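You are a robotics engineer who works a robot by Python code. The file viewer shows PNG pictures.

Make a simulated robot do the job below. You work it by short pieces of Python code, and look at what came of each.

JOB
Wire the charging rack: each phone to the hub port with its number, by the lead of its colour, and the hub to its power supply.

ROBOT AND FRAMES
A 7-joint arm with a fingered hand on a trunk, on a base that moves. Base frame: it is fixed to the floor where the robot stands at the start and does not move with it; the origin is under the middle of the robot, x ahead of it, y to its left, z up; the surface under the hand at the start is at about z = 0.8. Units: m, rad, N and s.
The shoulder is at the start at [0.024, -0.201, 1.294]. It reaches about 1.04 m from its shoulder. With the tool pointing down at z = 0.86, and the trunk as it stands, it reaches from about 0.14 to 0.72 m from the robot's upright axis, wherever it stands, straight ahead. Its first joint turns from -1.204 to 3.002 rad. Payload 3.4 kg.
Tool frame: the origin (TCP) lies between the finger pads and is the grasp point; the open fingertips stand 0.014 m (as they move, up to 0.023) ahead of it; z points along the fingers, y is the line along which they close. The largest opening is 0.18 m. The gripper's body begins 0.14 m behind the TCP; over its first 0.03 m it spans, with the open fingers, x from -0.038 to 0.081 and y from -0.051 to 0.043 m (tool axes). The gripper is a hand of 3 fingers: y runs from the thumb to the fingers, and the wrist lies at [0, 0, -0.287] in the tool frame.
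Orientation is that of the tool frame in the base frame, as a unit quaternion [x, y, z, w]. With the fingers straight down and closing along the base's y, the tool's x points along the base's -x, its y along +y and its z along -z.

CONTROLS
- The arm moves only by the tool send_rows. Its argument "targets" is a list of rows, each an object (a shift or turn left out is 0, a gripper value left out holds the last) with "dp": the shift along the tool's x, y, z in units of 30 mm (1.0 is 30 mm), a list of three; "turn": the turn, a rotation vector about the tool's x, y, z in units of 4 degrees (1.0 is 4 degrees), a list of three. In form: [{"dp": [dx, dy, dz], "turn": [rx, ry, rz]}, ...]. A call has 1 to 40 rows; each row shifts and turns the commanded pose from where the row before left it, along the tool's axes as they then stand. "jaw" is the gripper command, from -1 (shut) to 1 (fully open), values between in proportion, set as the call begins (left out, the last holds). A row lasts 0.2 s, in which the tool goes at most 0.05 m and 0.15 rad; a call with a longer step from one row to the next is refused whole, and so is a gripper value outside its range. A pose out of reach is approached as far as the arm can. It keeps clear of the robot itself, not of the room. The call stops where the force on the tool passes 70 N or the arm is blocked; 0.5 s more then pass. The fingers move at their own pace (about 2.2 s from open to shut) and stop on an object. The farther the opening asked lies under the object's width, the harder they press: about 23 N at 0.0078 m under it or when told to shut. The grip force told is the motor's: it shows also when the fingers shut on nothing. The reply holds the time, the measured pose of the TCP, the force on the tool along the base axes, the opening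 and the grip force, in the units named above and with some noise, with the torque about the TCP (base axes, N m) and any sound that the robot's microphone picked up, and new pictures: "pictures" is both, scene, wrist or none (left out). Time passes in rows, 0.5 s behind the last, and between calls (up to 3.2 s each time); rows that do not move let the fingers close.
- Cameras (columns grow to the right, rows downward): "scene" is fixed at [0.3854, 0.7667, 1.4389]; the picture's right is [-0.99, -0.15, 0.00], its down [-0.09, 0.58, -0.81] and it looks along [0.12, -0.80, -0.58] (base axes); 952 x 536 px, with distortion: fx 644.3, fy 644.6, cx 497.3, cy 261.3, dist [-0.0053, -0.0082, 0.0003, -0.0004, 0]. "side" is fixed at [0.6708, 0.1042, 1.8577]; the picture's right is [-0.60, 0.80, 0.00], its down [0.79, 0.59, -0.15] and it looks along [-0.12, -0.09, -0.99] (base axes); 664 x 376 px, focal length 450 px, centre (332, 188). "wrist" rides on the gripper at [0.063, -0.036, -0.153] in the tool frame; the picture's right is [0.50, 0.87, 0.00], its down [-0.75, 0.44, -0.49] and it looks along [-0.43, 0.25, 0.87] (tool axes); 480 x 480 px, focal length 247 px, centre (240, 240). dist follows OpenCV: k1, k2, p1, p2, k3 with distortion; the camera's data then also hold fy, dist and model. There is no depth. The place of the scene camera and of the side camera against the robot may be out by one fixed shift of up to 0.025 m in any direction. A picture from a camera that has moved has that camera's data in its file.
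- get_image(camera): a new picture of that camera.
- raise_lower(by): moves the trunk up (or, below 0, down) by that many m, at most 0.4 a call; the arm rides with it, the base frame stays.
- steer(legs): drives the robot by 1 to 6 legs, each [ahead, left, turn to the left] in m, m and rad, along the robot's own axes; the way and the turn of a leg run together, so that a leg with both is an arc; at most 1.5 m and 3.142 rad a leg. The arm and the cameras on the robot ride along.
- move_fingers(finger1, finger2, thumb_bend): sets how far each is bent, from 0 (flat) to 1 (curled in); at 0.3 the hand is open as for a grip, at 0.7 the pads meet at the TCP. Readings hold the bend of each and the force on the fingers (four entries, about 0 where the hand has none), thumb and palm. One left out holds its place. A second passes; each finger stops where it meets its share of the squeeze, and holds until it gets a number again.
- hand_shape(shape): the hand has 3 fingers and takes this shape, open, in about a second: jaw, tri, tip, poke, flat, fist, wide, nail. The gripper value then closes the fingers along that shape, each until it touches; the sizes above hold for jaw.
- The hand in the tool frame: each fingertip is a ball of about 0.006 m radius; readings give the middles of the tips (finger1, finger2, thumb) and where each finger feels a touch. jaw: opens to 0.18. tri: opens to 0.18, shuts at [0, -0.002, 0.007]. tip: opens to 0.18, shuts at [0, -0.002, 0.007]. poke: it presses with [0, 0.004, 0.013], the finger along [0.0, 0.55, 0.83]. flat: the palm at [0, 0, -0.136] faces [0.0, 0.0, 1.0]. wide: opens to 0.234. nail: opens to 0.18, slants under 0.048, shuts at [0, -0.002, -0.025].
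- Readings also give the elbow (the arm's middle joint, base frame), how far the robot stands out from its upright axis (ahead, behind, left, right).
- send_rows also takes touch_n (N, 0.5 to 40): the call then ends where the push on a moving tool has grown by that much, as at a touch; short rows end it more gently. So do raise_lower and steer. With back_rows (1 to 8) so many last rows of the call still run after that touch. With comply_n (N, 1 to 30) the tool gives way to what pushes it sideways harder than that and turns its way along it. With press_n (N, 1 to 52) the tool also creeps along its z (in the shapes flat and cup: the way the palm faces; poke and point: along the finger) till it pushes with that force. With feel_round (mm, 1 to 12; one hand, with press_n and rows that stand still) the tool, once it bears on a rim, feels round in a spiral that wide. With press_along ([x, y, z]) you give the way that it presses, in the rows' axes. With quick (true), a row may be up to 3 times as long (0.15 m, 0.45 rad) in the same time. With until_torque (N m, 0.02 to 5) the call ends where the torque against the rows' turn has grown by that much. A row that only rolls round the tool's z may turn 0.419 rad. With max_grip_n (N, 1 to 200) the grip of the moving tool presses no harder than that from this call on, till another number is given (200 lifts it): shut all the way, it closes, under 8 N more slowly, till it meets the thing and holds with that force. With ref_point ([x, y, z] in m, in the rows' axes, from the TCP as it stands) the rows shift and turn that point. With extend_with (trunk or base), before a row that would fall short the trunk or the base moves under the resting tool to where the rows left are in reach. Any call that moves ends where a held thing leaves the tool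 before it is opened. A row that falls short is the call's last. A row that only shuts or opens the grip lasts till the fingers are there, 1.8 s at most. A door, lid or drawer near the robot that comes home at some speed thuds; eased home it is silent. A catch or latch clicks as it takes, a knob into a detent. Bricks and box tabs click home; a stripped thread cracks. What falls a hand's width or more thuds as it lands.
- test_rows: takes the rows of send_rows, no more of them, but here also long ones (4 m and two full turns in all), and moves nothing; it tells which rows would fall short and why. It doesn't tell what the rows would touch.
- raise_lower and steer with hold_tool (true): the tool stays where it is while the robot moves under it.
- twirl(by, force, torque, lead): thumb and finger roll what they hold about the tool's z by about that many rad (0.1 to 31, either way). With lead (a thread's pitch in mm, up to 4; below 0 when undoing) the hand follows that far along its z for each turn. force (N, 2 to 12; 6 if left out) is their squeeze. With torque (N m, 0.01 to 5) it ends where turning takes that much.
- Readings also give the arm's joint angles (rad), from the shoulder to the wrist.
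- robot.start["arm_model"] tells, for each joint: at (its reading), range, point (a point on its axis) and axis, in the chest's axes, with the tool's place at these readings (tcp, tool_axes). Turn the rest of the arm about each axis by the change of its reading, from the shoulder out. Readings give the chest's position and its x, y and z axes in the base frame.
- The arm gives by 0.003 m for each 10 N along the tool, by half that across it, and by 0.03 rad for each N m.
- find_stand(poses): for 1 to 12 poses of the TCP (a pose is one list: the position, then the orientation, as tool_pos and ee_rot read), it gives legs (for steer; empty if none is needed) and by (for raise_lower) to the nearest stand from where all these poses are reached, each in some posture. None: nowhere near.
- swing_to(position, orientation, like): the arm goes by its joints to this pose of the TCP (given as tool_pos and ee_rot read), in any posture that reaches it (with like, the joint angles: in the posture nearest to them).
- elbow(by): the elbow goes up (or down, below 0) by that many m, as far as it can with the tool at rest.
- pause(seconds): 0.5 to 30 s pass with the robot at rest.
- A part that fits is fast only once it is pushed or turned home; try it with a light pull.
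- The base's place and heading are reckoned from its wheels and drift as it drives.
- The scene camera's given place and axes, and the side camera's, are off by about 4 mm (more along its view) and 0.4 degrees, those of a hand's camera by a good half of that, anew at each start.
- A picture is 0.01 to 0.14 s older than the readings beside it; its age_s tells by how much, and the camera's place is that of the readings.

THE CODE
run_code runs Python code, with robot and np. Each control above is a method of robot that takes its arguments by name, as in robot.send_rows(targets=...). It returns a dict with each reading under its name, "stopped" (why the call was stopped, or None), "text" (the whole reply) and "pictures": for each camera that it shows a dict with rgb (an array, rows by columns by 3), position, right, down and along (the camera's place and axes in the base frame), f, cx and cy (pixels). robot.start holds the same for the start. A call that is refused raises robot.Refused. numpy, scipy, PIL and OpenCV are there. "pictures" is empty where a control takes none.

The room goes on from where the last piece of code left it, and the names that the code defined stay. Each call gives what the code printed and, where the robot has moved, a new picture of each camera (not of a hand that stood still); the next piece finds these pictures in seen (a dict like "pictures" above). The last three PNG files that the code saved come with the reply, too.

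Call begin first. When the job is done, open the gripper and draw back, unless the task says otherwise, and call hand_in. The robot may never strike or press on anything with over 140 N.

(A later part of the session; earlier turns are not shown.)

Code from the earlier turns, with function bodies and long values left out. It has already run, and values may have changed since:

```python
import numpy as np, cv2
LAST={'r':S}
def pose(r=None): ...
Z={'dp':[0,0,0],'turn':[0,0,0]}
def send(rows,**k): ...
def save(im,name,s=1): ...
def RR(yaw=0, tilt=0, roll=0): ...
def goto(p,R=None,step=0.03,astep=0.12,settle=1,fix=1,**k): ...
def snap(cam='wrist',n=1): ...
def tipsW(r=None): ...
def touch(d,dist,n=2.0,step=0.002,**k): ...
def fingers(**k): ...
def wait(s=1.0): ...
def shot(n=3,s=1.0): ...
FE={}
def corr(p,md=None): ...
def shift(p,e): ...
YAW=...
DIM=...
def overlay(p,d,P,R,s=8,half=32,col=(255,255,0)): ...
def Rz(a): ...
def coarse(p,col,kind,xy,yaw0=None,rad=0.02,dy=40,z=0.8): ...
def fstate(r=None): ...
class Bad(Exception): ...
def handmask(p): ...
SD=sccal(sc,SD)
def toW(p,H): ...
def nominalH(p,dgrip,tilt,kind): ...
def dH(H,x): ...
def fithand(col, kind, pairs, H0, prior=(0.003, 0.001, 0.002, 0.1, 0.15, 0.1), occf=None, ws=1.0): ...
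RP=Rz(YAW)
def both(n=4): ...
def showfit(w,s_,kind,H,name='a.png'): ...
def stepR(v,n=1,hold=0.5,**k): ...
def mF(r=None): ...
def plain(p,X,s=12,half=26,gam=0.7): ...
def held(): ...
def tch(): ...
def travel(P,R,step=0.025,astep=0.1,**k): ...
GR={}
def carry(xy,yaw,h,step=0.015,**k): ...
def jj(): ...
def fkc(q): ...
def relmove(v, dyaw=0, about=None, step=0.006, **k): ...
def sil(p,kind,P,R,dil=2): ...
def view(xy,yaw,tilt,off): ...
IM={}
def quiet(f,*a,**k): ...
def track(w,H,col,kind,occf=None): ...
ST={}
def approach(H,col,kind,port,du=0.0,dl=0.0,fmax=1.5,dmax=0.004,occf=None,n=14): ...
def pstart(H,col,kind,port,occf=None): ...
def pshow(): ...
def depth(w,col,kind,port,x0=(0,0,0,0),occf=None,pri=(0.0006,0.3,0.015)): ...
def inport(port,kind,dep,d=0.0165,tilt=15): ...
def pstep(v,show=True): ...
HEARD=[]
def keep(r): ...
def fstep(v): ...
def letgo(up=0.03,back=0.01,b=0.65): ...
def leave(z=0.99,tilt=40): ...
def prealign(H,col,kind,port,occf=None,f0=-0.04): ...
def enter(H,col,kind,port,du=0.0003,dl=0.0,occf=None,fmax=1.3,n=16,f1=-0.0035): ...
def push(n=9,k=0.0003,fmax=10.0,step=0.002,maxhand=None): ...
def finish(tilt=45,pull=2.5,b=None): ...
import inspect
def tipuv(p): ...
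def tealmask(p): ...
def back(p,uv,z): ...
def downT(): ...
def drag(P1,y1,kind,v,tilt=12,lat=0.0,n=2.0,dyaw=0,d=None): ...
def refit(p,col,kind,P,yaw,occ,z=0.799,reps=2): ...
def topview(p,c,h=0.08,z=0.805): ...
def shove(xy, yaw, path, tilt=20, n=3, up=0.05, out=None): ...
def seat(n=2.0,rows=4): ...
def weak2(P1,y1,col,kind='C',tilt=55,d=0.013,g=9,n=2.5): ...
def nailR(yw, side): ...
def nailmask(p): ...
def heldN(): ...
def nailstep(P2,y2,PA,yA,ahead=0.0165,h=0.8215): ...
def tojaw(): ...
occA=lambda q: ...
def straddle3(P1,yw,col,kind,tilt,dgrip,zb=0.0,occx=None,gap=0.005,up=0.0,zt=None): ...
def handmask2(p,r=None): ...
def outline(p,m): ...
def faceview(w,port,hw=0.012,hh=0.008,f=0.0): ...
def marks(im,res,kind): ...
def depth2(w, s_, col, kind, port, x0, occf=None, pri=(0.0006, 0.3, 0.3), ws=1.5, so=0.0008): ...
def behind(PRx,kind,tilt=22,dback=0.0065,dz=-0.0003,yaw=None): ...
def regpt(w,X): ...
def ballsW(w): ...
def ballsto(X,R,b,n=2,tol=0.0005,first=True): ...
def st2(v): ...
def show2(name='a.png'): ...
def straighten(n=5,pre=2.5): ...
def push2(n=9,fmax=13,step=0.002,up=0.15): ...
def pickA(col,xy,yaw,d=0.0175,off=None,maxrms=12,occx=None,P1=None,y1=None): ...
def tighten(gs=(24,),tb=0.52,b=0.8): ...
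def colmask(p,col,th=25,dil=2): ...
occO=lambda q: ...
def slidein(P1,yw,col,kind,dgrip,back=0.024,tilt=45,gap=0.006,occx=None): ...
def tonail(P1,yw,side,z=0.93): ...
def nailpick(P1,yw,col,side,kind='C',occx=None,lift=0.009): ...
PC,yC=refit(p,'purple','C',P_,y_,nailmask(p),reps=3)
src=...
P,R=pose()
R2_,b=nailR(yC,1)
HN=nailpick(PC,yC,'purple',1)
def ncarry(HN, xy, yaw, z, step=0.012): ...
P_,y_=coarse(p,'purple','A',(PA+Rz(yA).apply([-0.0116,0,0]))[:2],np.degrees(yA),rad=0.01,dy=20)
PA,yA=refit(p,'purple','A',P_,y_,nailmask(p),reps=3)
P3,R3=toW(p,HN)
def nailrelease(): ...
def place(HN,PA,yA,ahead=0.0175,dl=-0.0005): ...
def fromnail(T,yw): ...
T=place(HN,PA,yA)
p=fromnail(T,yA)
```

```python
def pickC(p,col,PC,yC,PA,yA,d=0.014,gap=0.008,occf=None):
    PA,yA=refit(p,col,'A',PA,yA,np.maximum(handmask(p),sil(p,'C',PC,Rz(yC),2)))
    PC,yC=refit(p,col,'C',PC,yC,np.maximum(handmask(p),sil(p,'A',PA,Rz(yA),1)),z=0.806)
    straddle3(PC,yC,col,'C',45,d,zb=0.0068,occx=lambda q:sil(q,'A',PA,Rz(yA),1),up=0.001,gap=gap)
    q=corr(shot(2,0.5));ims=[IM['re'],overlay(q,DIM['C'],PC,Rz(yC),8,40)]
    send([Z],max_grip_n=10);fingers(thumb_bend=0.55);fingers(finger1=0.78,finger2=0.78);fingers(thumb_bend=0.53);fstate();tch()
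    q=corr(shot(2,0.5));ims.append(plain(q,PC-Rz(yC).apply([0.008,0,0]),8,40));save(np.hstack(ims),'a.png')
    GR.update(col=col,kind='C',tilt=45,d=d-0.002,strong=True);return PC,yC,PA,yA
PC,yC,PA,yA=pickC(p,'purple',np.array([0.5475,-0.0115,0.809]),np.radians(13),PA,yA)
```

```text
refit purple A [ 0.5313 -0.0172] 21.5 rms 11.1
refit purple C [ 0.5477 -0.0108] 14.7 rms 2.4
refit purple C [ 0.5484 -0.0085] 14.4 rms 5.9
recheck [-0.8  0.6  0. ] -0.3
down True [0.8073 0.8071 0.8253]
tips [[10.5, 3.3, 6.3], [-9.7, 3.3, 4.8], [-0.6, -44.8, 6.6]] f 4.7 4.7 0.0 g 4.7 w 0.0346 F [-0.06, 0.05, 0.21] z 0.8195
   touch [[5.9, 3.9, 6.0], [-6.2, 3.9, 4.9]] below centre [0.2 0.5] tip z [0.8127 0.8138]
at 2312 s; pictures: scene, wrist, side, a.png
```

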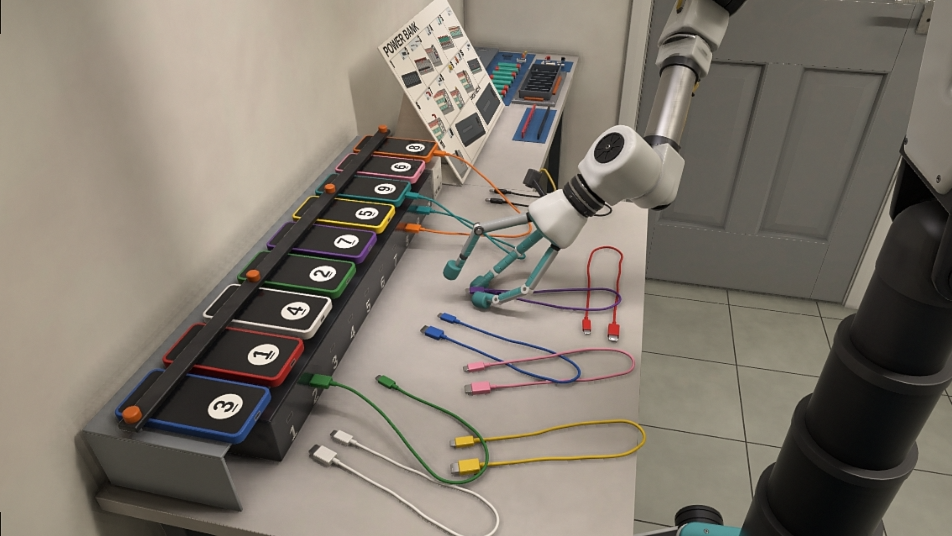

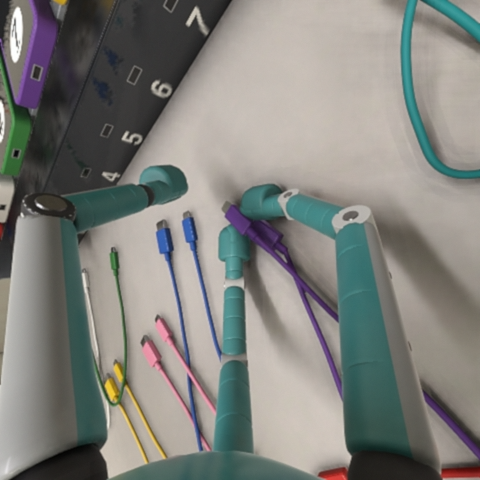

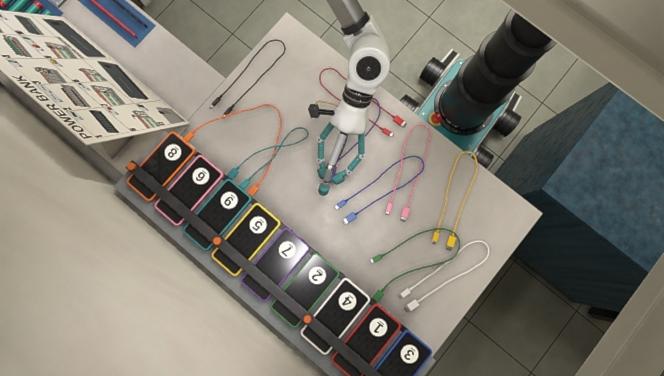

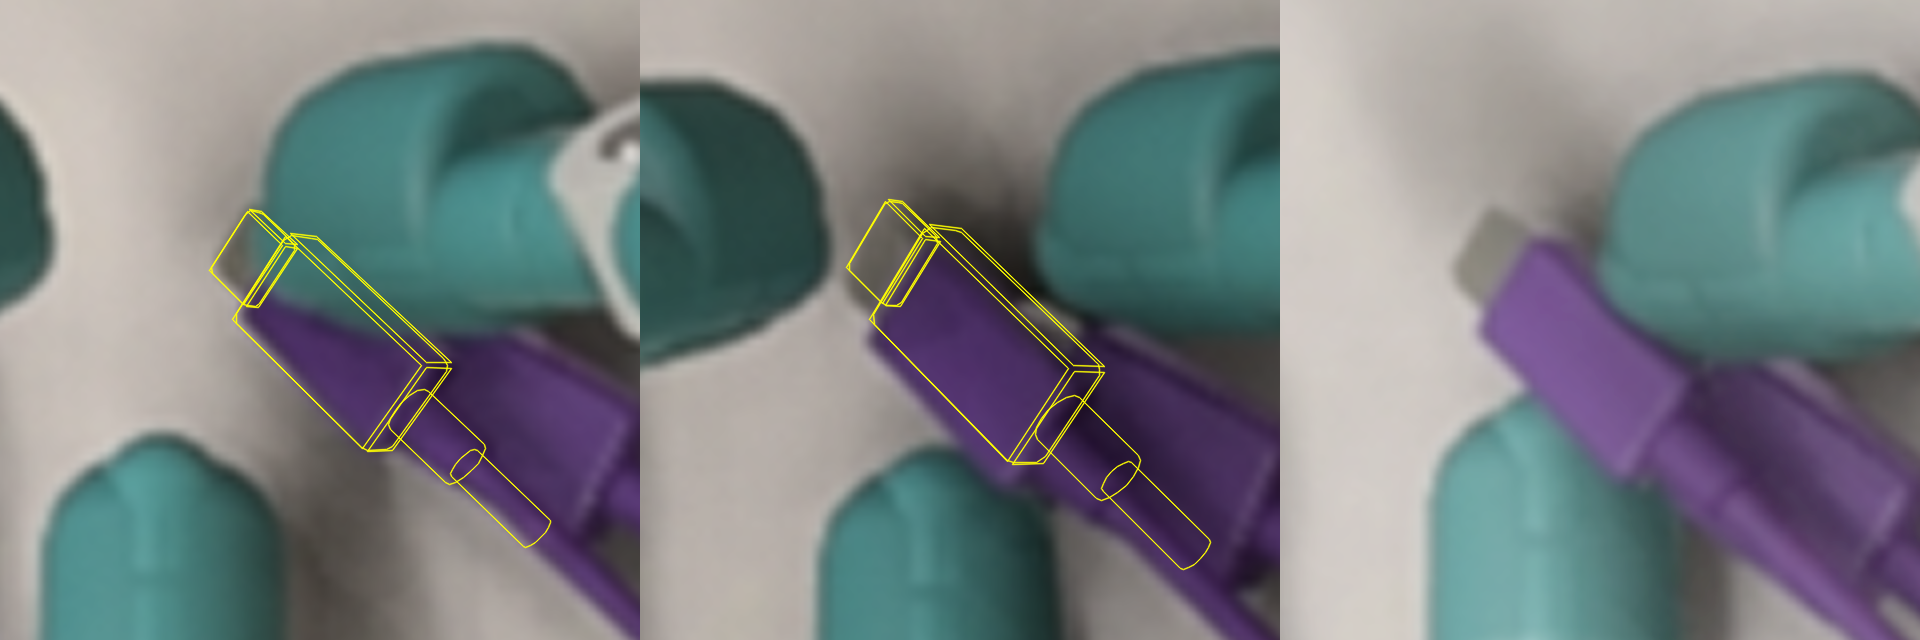

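```python
def liftfit(col,kind,occf=None,up=0.025):
    tighten();tch();relmove(np.array([0,0,up]),step=0.005);held()
    w,s_=both();H0=dH(nominalH(w,GR['d'],45,kind),np.array([0,0.001,0.004 if kind=='C' else 0.001,0,0,0]))
    H=fithand(col,kind,[(w,s_)],H0,occf=occf,prior=(0.003,0.0015,0.002,0.12,0.15,0.15));showfit(w,s_,kind,H);return H
def thumbout():
    for i in range(3): fingers(thumb_bend=0.0)
    held()
H=liftfit('purple','C')
carry((0.585,0.015),0,0.09);thumbout()
H,w=prealign(H,'purple','C','ppurple')
```

```text
tips [[9.8, 0.5, 6.4], [-8.9, -1.3, 3.8], [-0.2, -51.6, 7.0]] f 9.0 9.0 0.0 g 9.6 w 0.0375 F [0.3, -0.25, 0.13] z 0.8195
   touch [[6.0, 0.3, 6.0], [-6.0, -0.4, 3.9]] below centre [-0.4  0.7] tip z [0.8146 0.8177]
reg ['h5', 'h6', 'h7', 'ppurple'] shift mm [-0.3  0.   0.4] res px 0.08
in hand: d(f,l,u) mm [ 0.7 -0.1  3.3] roll,pitch,yaw [ 0.6 -6.1 -0.1] +- [0.15 0.14 0.22] [1.5 0.6 0.4] rms 4.4
at [0.585 0.015] 0 0.09 F [-0.3, -0.5, -0.6] ff [9.1, 9.1]
q [1.04, 0.75, -1.77, 1.99, 0.24, -1.26, -1.48] elbow [0.31, -0.28, 1.21]
reg ['h4', 'h6', 'h7', 'pwhite', 'pgreen', 'Lgreen', 'ppurple', 'Lpurple', 'pyellow', 'Lyellow'] shift mm [0.3 0.4 0.8] res px 0.28
in hand: d(f,l,u) mm [0.  0.4 0.3] roll,pitch,yaw [-2.4 -2.7  1.2] +- [0.16 0.18 0.3 ] [1.8 0.6 0.4] rms 4.5
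nose to ppurple (f,l,u) mm [-38.34   3.7    3.61] roll,pitch,yaw [-2.8 -2.7  1. ]
aligned [-12.07  -1.18   0.18]
reg ['h7', 'pwhite', 'Lwhite', 'pgreen', 'Lgreen', 'ppurple', 'pyellow', 'Lyellow'] shift mm [ 2.5  1.  -0.2] res px 0.11
in hand: d(f,l,u) mm [-0.1 -0.4  0.7] roll,pitch,yaw [ 0.8 -2.2 -1. ] +- [0.14 0.14 0.24] [1.6 0.7 0.4] rms 3.3
nose to ppurple (f,l,u) mm [-12.13  -1.59   1.15] roll,pitch,yaw [ 0.9 -2.6 -1. ]
at 2332 s; pictures: scene, wrist, side, a.png, b.png
```

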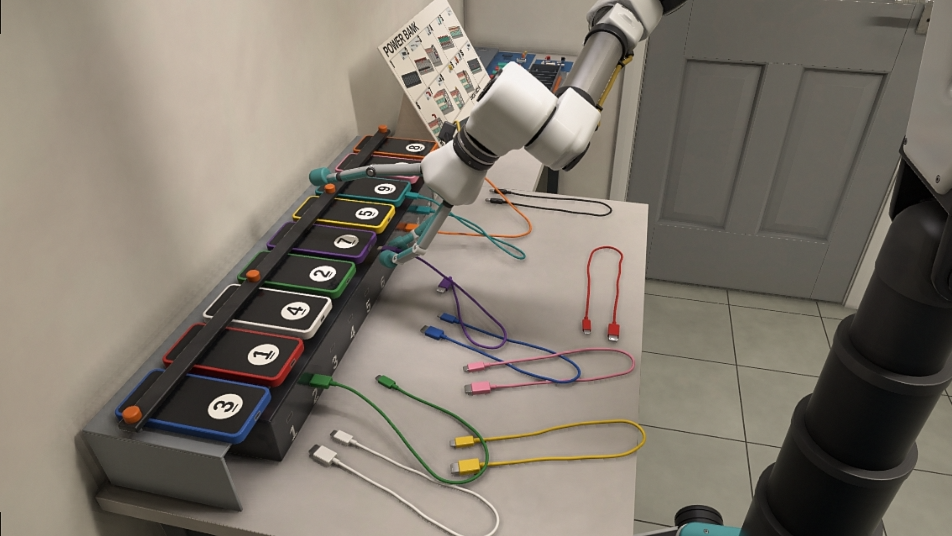

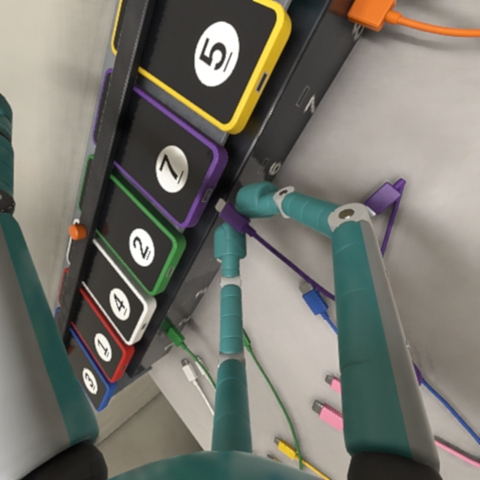

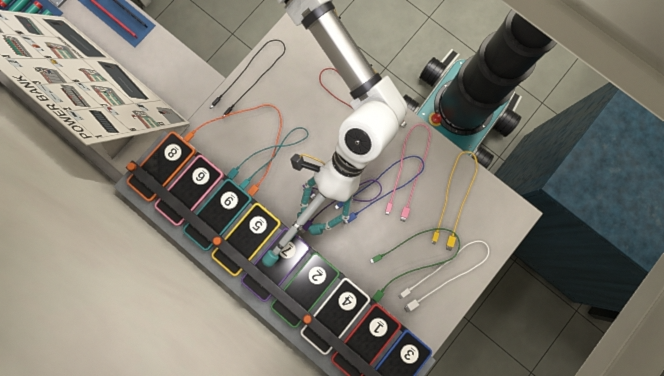

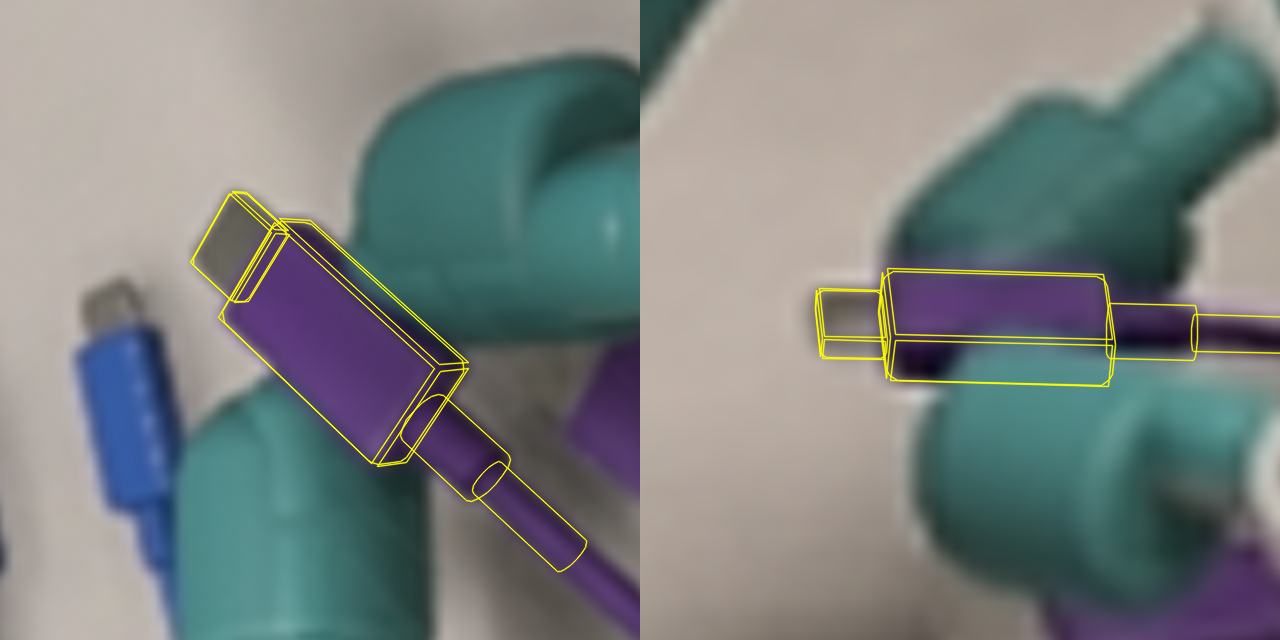

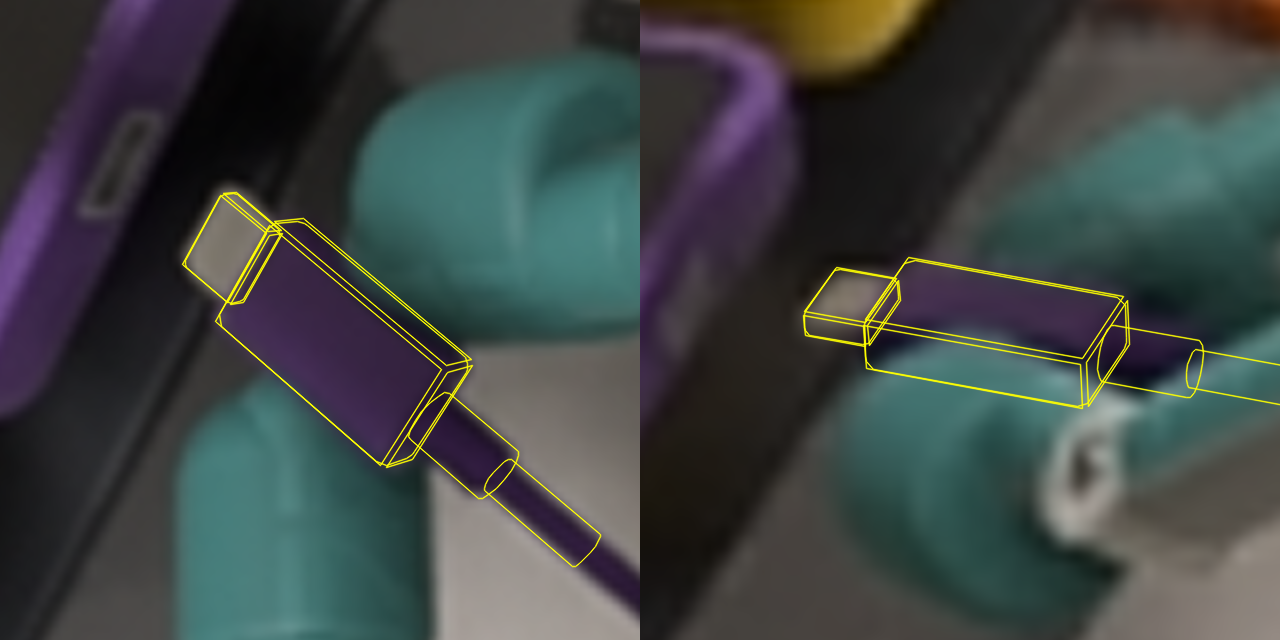

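```python
o0,x,F=enter(H,'purple','C','ppurple',du=0.0)
o0,x,F=push(n=7,k=0.00025,fmax=6.8,step=0.0018);fstate()
```

```text
aligned [-2.97  0.1  -0.18]
   [-2.1  0.2 -0.6] [ 0.1 -0.4  0.4]
   [-0.6  0.5  0.3] [-1.2 -0.  -0.2]
   [-0.6  0.5  0.2] [-0.6  0.   0.2]
   [ 0.1 -0.4  0.1] [-1.3  0.6 -0.1]
hand [ 0.1 -0.4  0. ] depth -0.8 side 0.1 pitch -1 yaw 2 rms 3 F [-1.2  0.3 -0. ] ff [9.1, 9.4]  
hand [ 1.8 -1.1  0.4] depth 0.2 side -0.1 pitch -1 yaw 4 rms 3 F [-2.9 -0.1 -0.3] ff [9.4, 9.3]  
hand [ 3.3 -0.9 -0.4] depth 0.3 side -0.2 pitch -2 yaw 5 rms 4 F [-3.5 -0.4 -0.5] ff [9.5, 9.4]  
hand [ 4.3 -0.7  0.6] depth 0.4 side -0.2 pitch -2 yaw 4 rms 3 F [-4.3 -0.1 -0.4] ff [9.5, 9.4]  
hand [ 5.6 -0.2  1.2] depth 0.8 side -0.1 pitch -2 yaw 4 rms 3 F [-5.9 -0.6 -0.9] ff [9.7, 9.3]  
hand [6.4 0.5 1.7] depth 0.9 side -0.0 pitch -1 yaw 2 rms 3 F [-7.  -0.6 -1.4] ff [9.8, 9.3]  
tips [[11.3, 4.1, 5.4], [-9.0, 4.0, 5.0], [0.2, -138.4, -15.4]] f 9.8 9.3 0.1 g 9.9 w 0.1294 F [-7.06, -0.23, -1.4] z 0.9018
at 2350 s; pictures: scene, wrist, side, a.png
```

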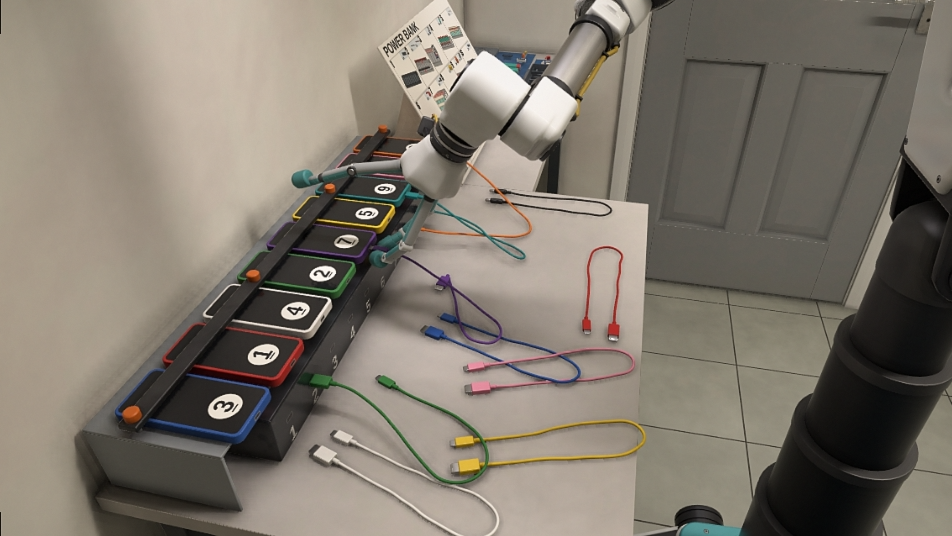

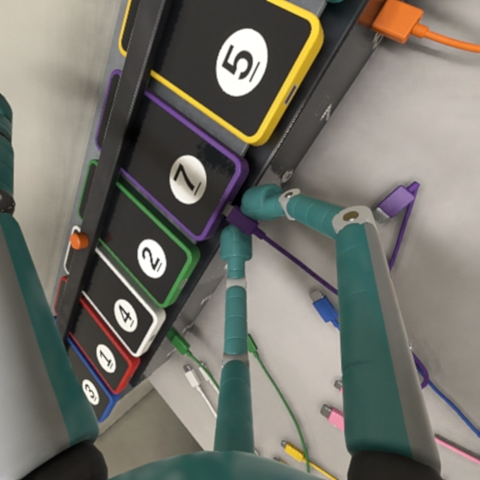

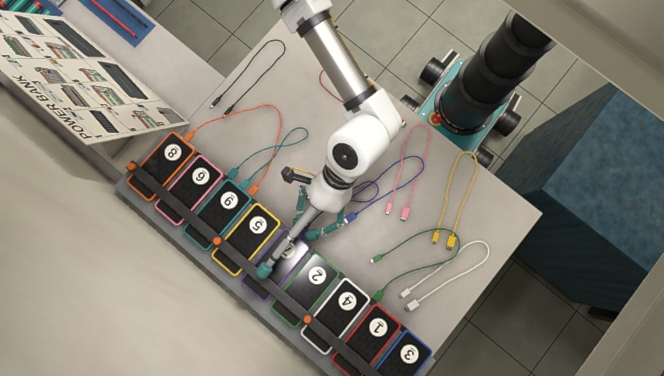

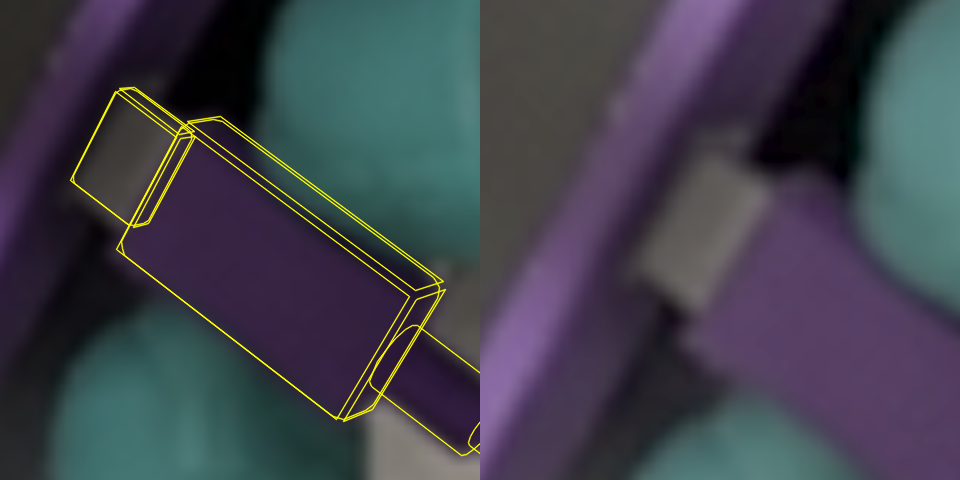

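```python
x,F=st2([-0.001,0,0.0005]);show2()
```

```text
balls [-16.   -0.7   1.3] depth 1.5 side 0.0 pitch -3 yaw -0 F [-4.9 -1.  -0.9] [9.6, 9.0]
at 2351 s; pictures: scene, wrist, side, a.png
```

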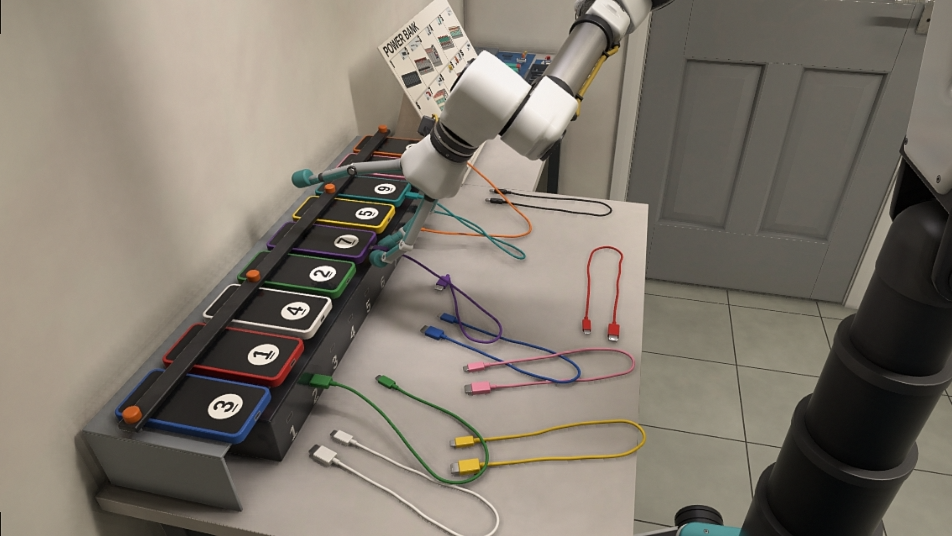

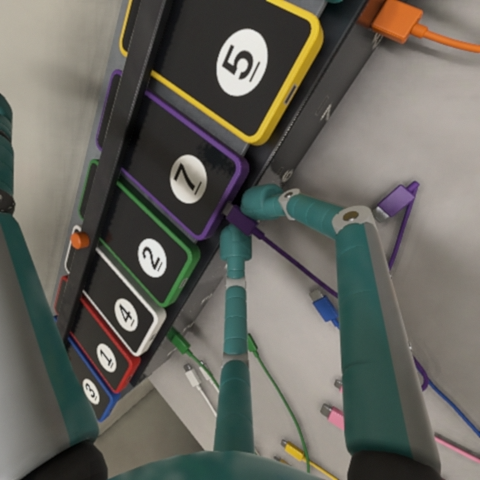

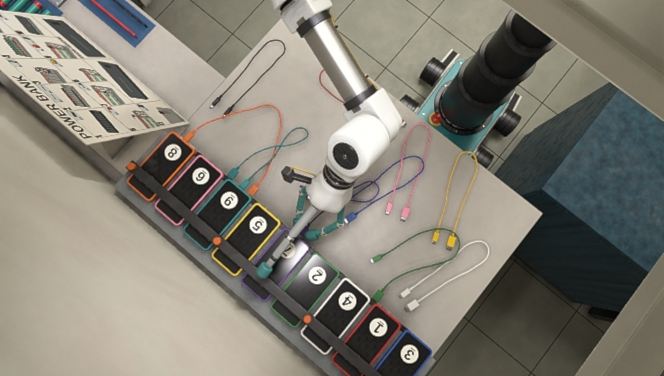

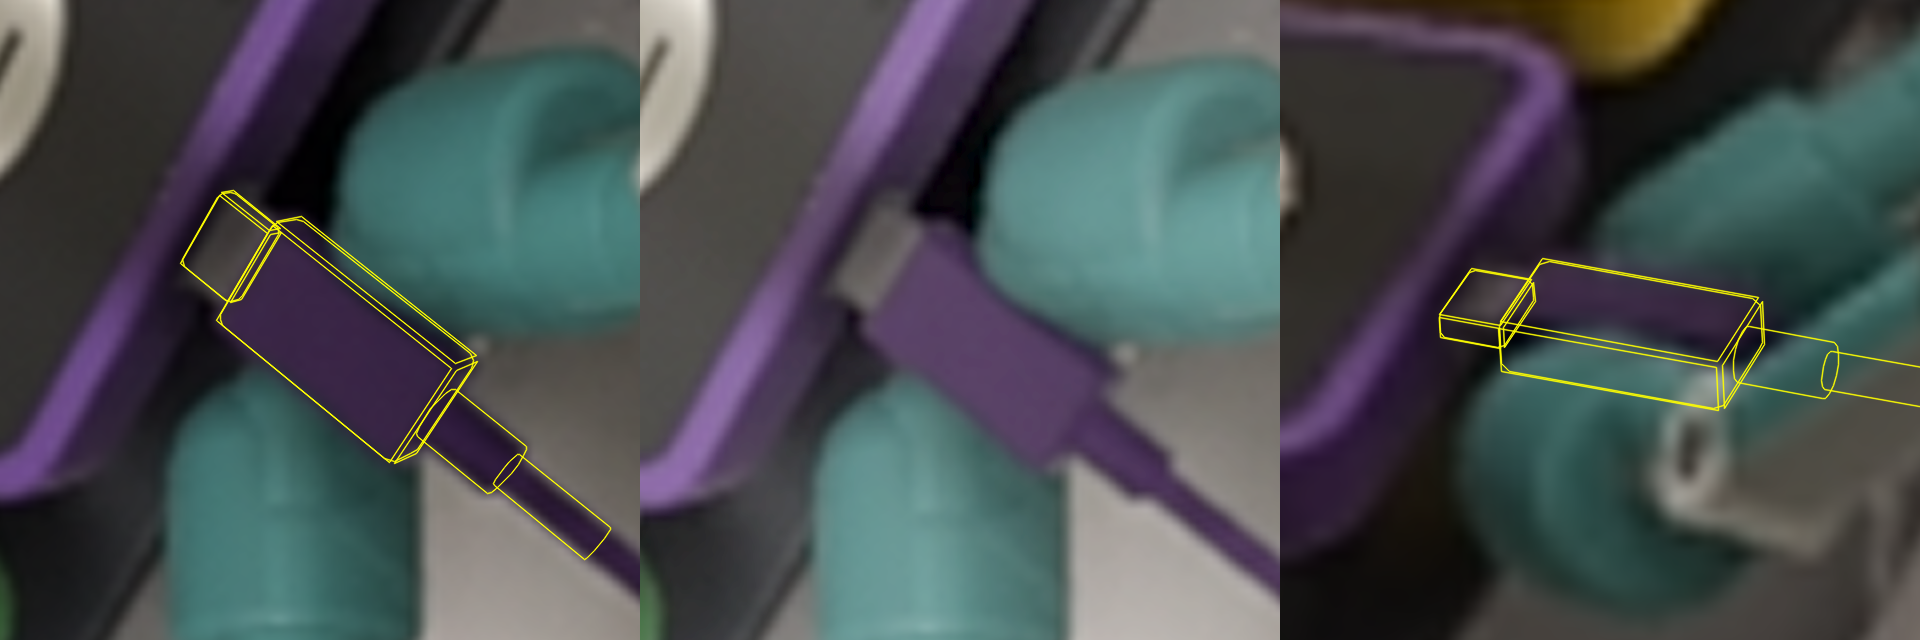

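```python
def push3(n=7,fmax=9,step=0.002,up=0.25,lever=0.016,dstop=0.0026,past=0):
    x,F=ST['x'],mF()-ST['F0'];snapat=None
    for i in range(n):
        x,F=st2([step,np.clip(0.6*lever*x[3],-0.001,0.001),np.clip(-0.5*lever*x[2],-0.0008,0.0008)+up*step])
        if len(HEARD)>ST['n0'] and snapat is None: snapat=i
        if snapat is not None:
            if i>=snapat+past or F[0]<-fmax-1: break
        elif F[0]<-fmax or abs(x[2])>0.2 or abs(x[3])>0.2 or x[0]>dstop: break
    show2();return x,F
x,F=push3();fstate()
```

```text
balls [-14.6  -0.3   1.3] depth 1.9 side 0.1 pitch -2 yaw -0 F [-6.9 -0.4 -0.8] [9.7, 9.2]
balls [-13.2  -0.8   0.9] depth 2.3 side 0.1 pitch -4 yaw -1 F [-7.3 -0.5 -1.1] [9.7, 9.2]
balls [-11.4   0.    0.6] depth 2.5 side 0.1 pitch -3 yaw -2 F [-8.6 -0.6 -1.4] [9.8, 9.0]
balls [-6.9  1.   1. ] depth 4.3 side 0.0 pitch -1 yaw 1 F [-4.7 -0.7 -1.2] [7.7, 7.2]
tips [[9.2, 5.6, 6.7], [-8.1, 4.8, 4.6], [0.2, -138.4, -15.4]] f 7.7 7.2 0.1 g 7.8 w 0.1294 F [-4.8, -0.43, -1.28] z 0.9043
at 2355 s; pictures: scene, wrist, side, a.png
```

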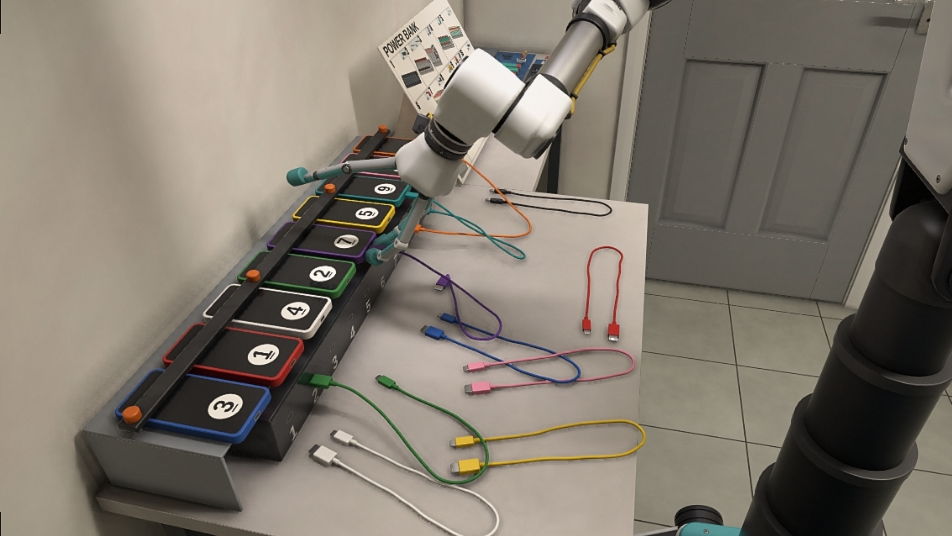

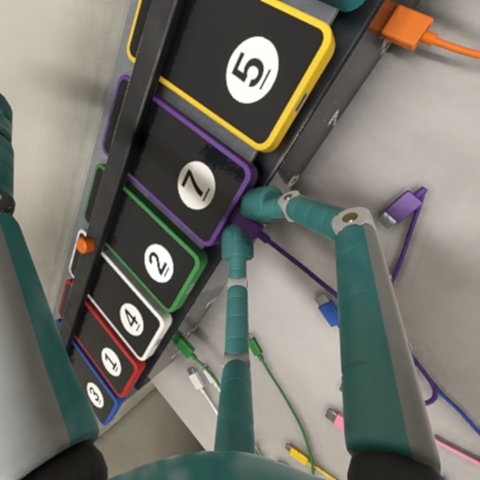

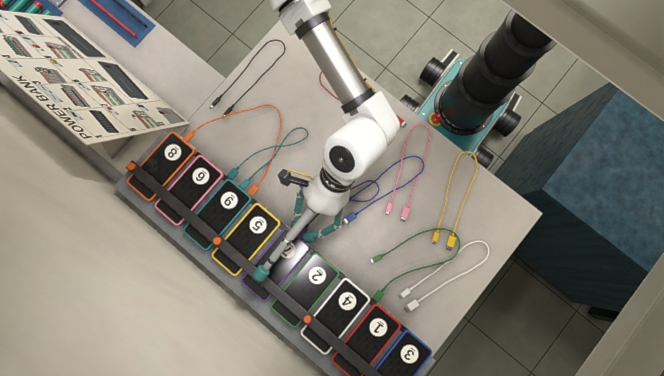

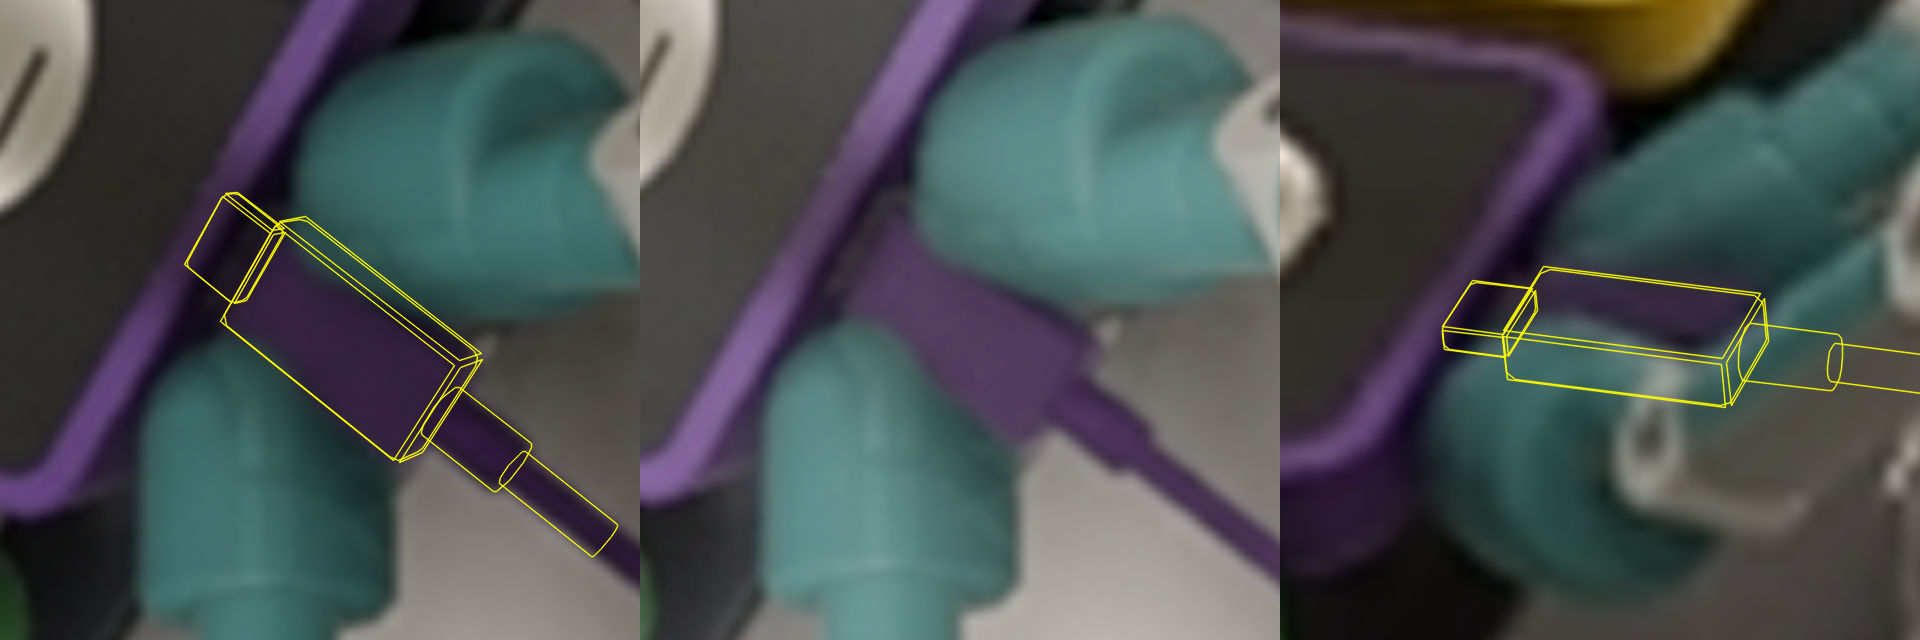

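```python
def release_in(tilt=22):
    kind,port=ST['kind'],ST['port'];b=0.65 if kind!='A' else 0.63
    fingers(finger1=b,finger2=b);fingers(finger1=b-0.02,finger2=b-0.02);fstate()
    P,R=pose();goto(P+RP.apply([-0.004,0,0.014]),R,fix=0,step=0.004);P,R=pose();goto(P+RP.apply([-0.008,0,0.012]),R,fix=0,step=0.006)
    R=RR(np.degrees(YAW),tilt,-90);b=np.array([0,0.005,0.0072]);X=FE[port]+RP.apply([-0.044,0.006,0.028])
    travel(X-R.apply(b),R,step=0.006,astep=0.06)
    x,F=st2([0,0,0]);show2('b.png');return x
def grip_behind(tilt=22):
    kind=ST['kind'];w=behind(ST['PR'],kind,tilt=tilt,dback=0.006)
    ST.update(F0=mF(wait(1.2)),n0=len(HEARD))
    send([Z],max_grip_n=10);fingers(finger1=0.80,finger2=0.80);fstate()
    if min(LAST['r']['finger forces'][:2])<2: fingers(finger1=0.80,finger2=0.80);fstate()
    if min(LAST['r']['finger forces'][:2])<2: raise Bad('missed the relief')
    fingers(thumb_bend=0.0);tch();x,F=st2([0,0,0])
    stepR([-0.0007,0,np.clip(-0.02*x[2],-0.001,0.001)-0.001],hold=0)
    send([Z],max_grip_n=22);fingers(finger1=0.82,finger2=0.82);fingers(thumb_bend=0.0);fstate()
    x,F=straighten(n=4);show2();return x,F
x=release_in()
assert x[0]>0.0025
x,F=grip_behind()
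```

```text
tips [[18.8, 11.9, 8.6], [-19.1, 10.5, 7.3], [0.2, -138.4, -15.4]] f 0.1 0.0 0.0 g 0.0 w 0.1368 F [0.06, 0.18, 0.06] z 0.9063
balls [-48.6   7.   24.3] depth 4.0 side 0.0 pitch 2 yaw 2 F [ 0.3  0.3 -0. ] [0.0, 0.0]
balls off [-0.9 -1.7  1.3]
balls off [-0.7 -0.9  1.3]
tips [[6.6, 2.5, 5.0], [-7.0, 3.4, 5.4], [0.2, -138.4, -15.4]] f 3.3 3.6 0.1 g 3.4 w 0.1278 F [-0.88, -0.06, 0.01] z 0.9038
   touch [[2.9, 1.5, 4.4], [-2.8, 2.2, 4.0]] below centre [-1.  -1.8] tip z [0.8981 0.8974]
balls [-27.7  -1.1   1.7] depth 3.5 side 0.0 pitch 4 yaw 3 F [-0.8 -0.  -0.1] [3.4, 3.6]
tips [[5.3, 0.7, 3.5], [-5.5, 0.1, 4.2], [0.2, -138.4, -15.4]] f 8.2 8.5 0.0 g 8.3 w 0.1246 F [-3.58, 0.12, 0.09] z 0.9007
balls [-26.9  -0.7   0.3] depth 3.8 side 0.1 pitch 5 yaw 3 F [-3.8 -0.2 -0.2] [8.3, 8.5]
balls [-27.5   0.4  -0.1] depth 3.6 side 0.0 pitch 4 yaw -1 F [-2.5 -1.2  0.3] [8.6, 7.6]
balls [-28.7   0.8   0.8] depth 3.6 side 0.0 pitch 4 yaw -1 F [-2.  -0.6  0.1] [8.3, 7.8]
balls [-28.6  -1.2  -1. ] depth 3.9 side 0.0 pitch 2 yaw 0 F [-3.4 -0.2  0.2] [8.2, 8.2]
at 2385 s; pictures: scene, wrist, side, b.png, a.png
```

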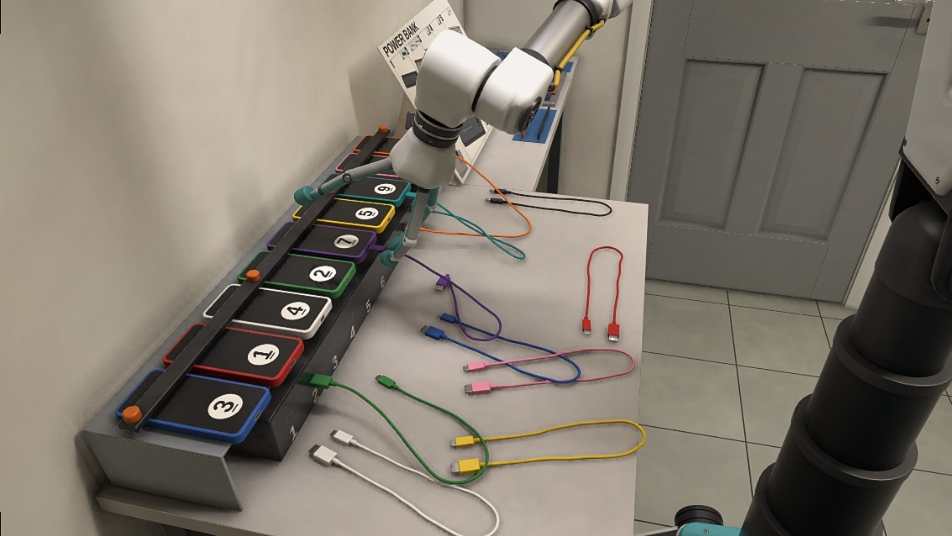

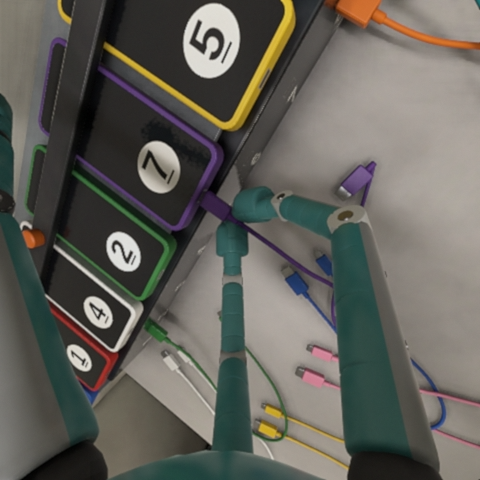

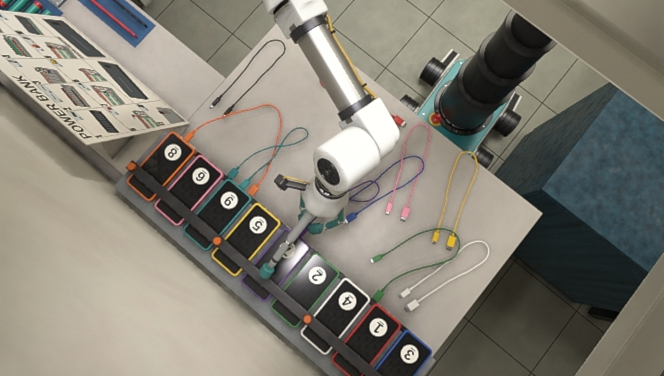

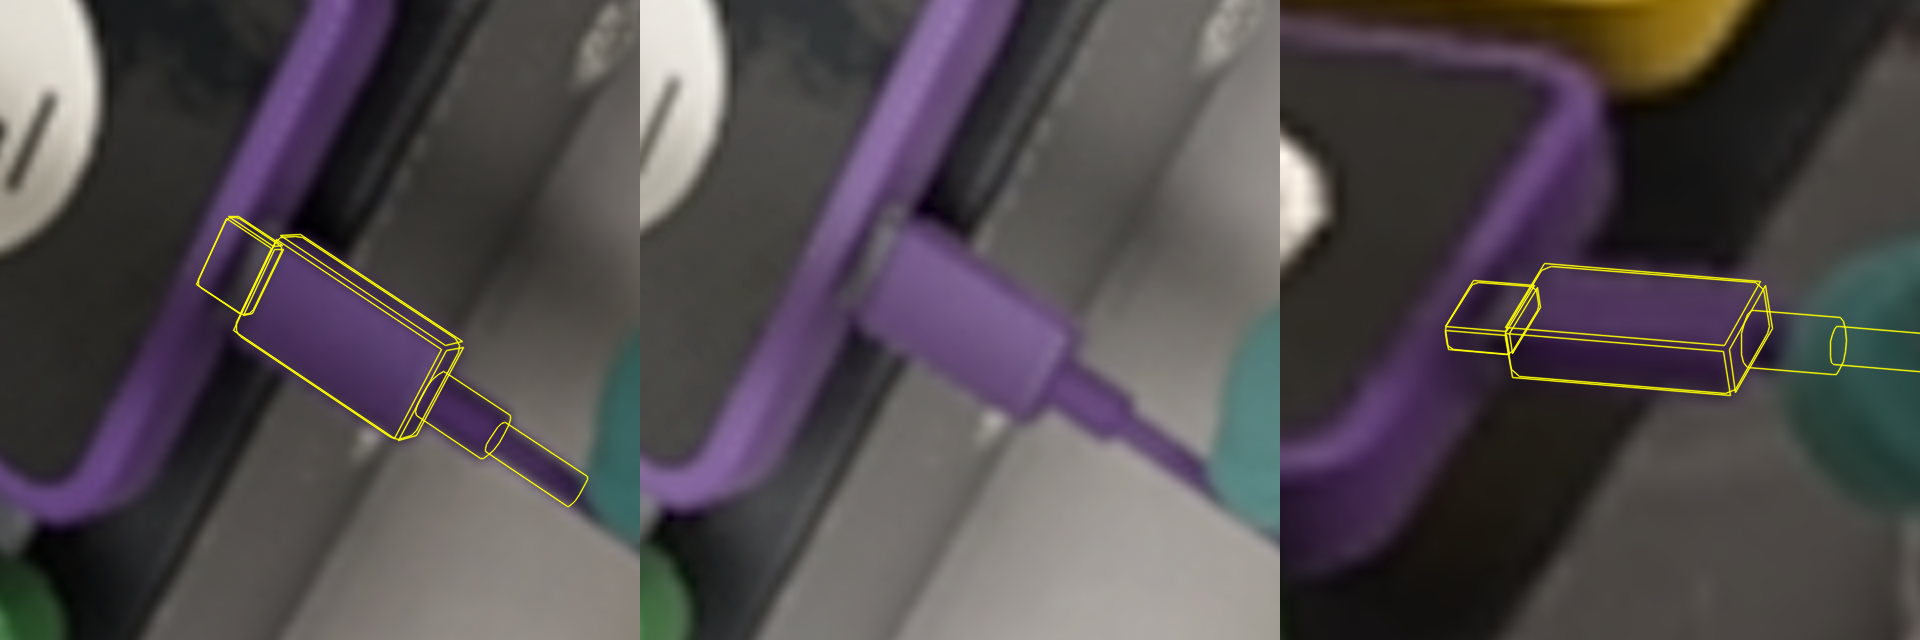

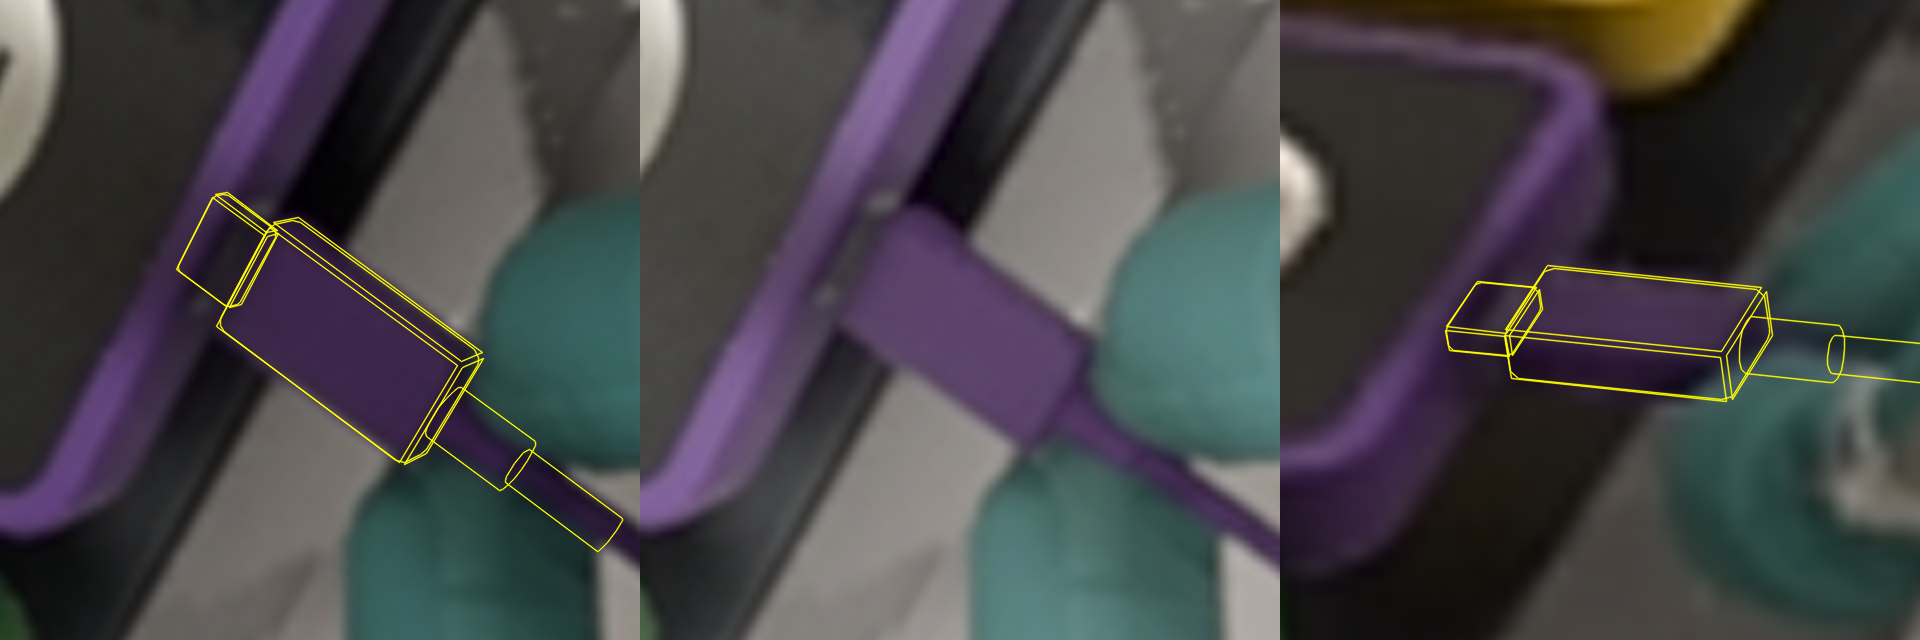

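```python
x,F=push3(n=10,fmax=13,step=0.002,up=0.15,lever=0.028,dstop=1,past=2);fstate()
```

```text
balls [-27.4   0.9  -0.8] depth 4.1 side 0.0 pitch 1 yaw 1 F [-4.9  0.1  0.4] [8.8, 9.1]
balls [-27.7  -0.7  -2. ] depth 3.8 side 0.1 pitch -1 yaw -1 F [-6.1 -0.3 -0.2] [9.3, 9.5]
balls [-26.1   0.9  -2.1] depth 4.1 side 0.0 pitch -2 yaw -0 F [-7.2  0.  -0.3] [9.7, 10.1]
   HEARD snap at 2388.5
balls [-27.7   1.1  -0.7] depth 5.3 side 0.1 pitch -0 yaw 0 F [-8.   0.2  0.2] [9.7, 10.2]
balls [-24.8  -0.8  -1.3] depth 5.8 side 0.1 pitch -1 yaw 0 F [-9.9  0.2  0.1] [10.1, 11.0]
balls [-26.3  -0.3  -2.3] depth 5.7 side 0.1 pitch -0 yaw 1 F [-10.9   0.2  -0.1] [10.8, 11.5]
tips [[6.4, 5.1, 4.6], [-5.8, 5.3, 4.0], [0.2, -138.4, -15.4]] f 10.8 11.5 0.0 g 11.2 w 0.1292 F [-10.96, 0.89, -0.08] z 0.899
at 2391 s; pictures: scene, wrist, side, a.png
```

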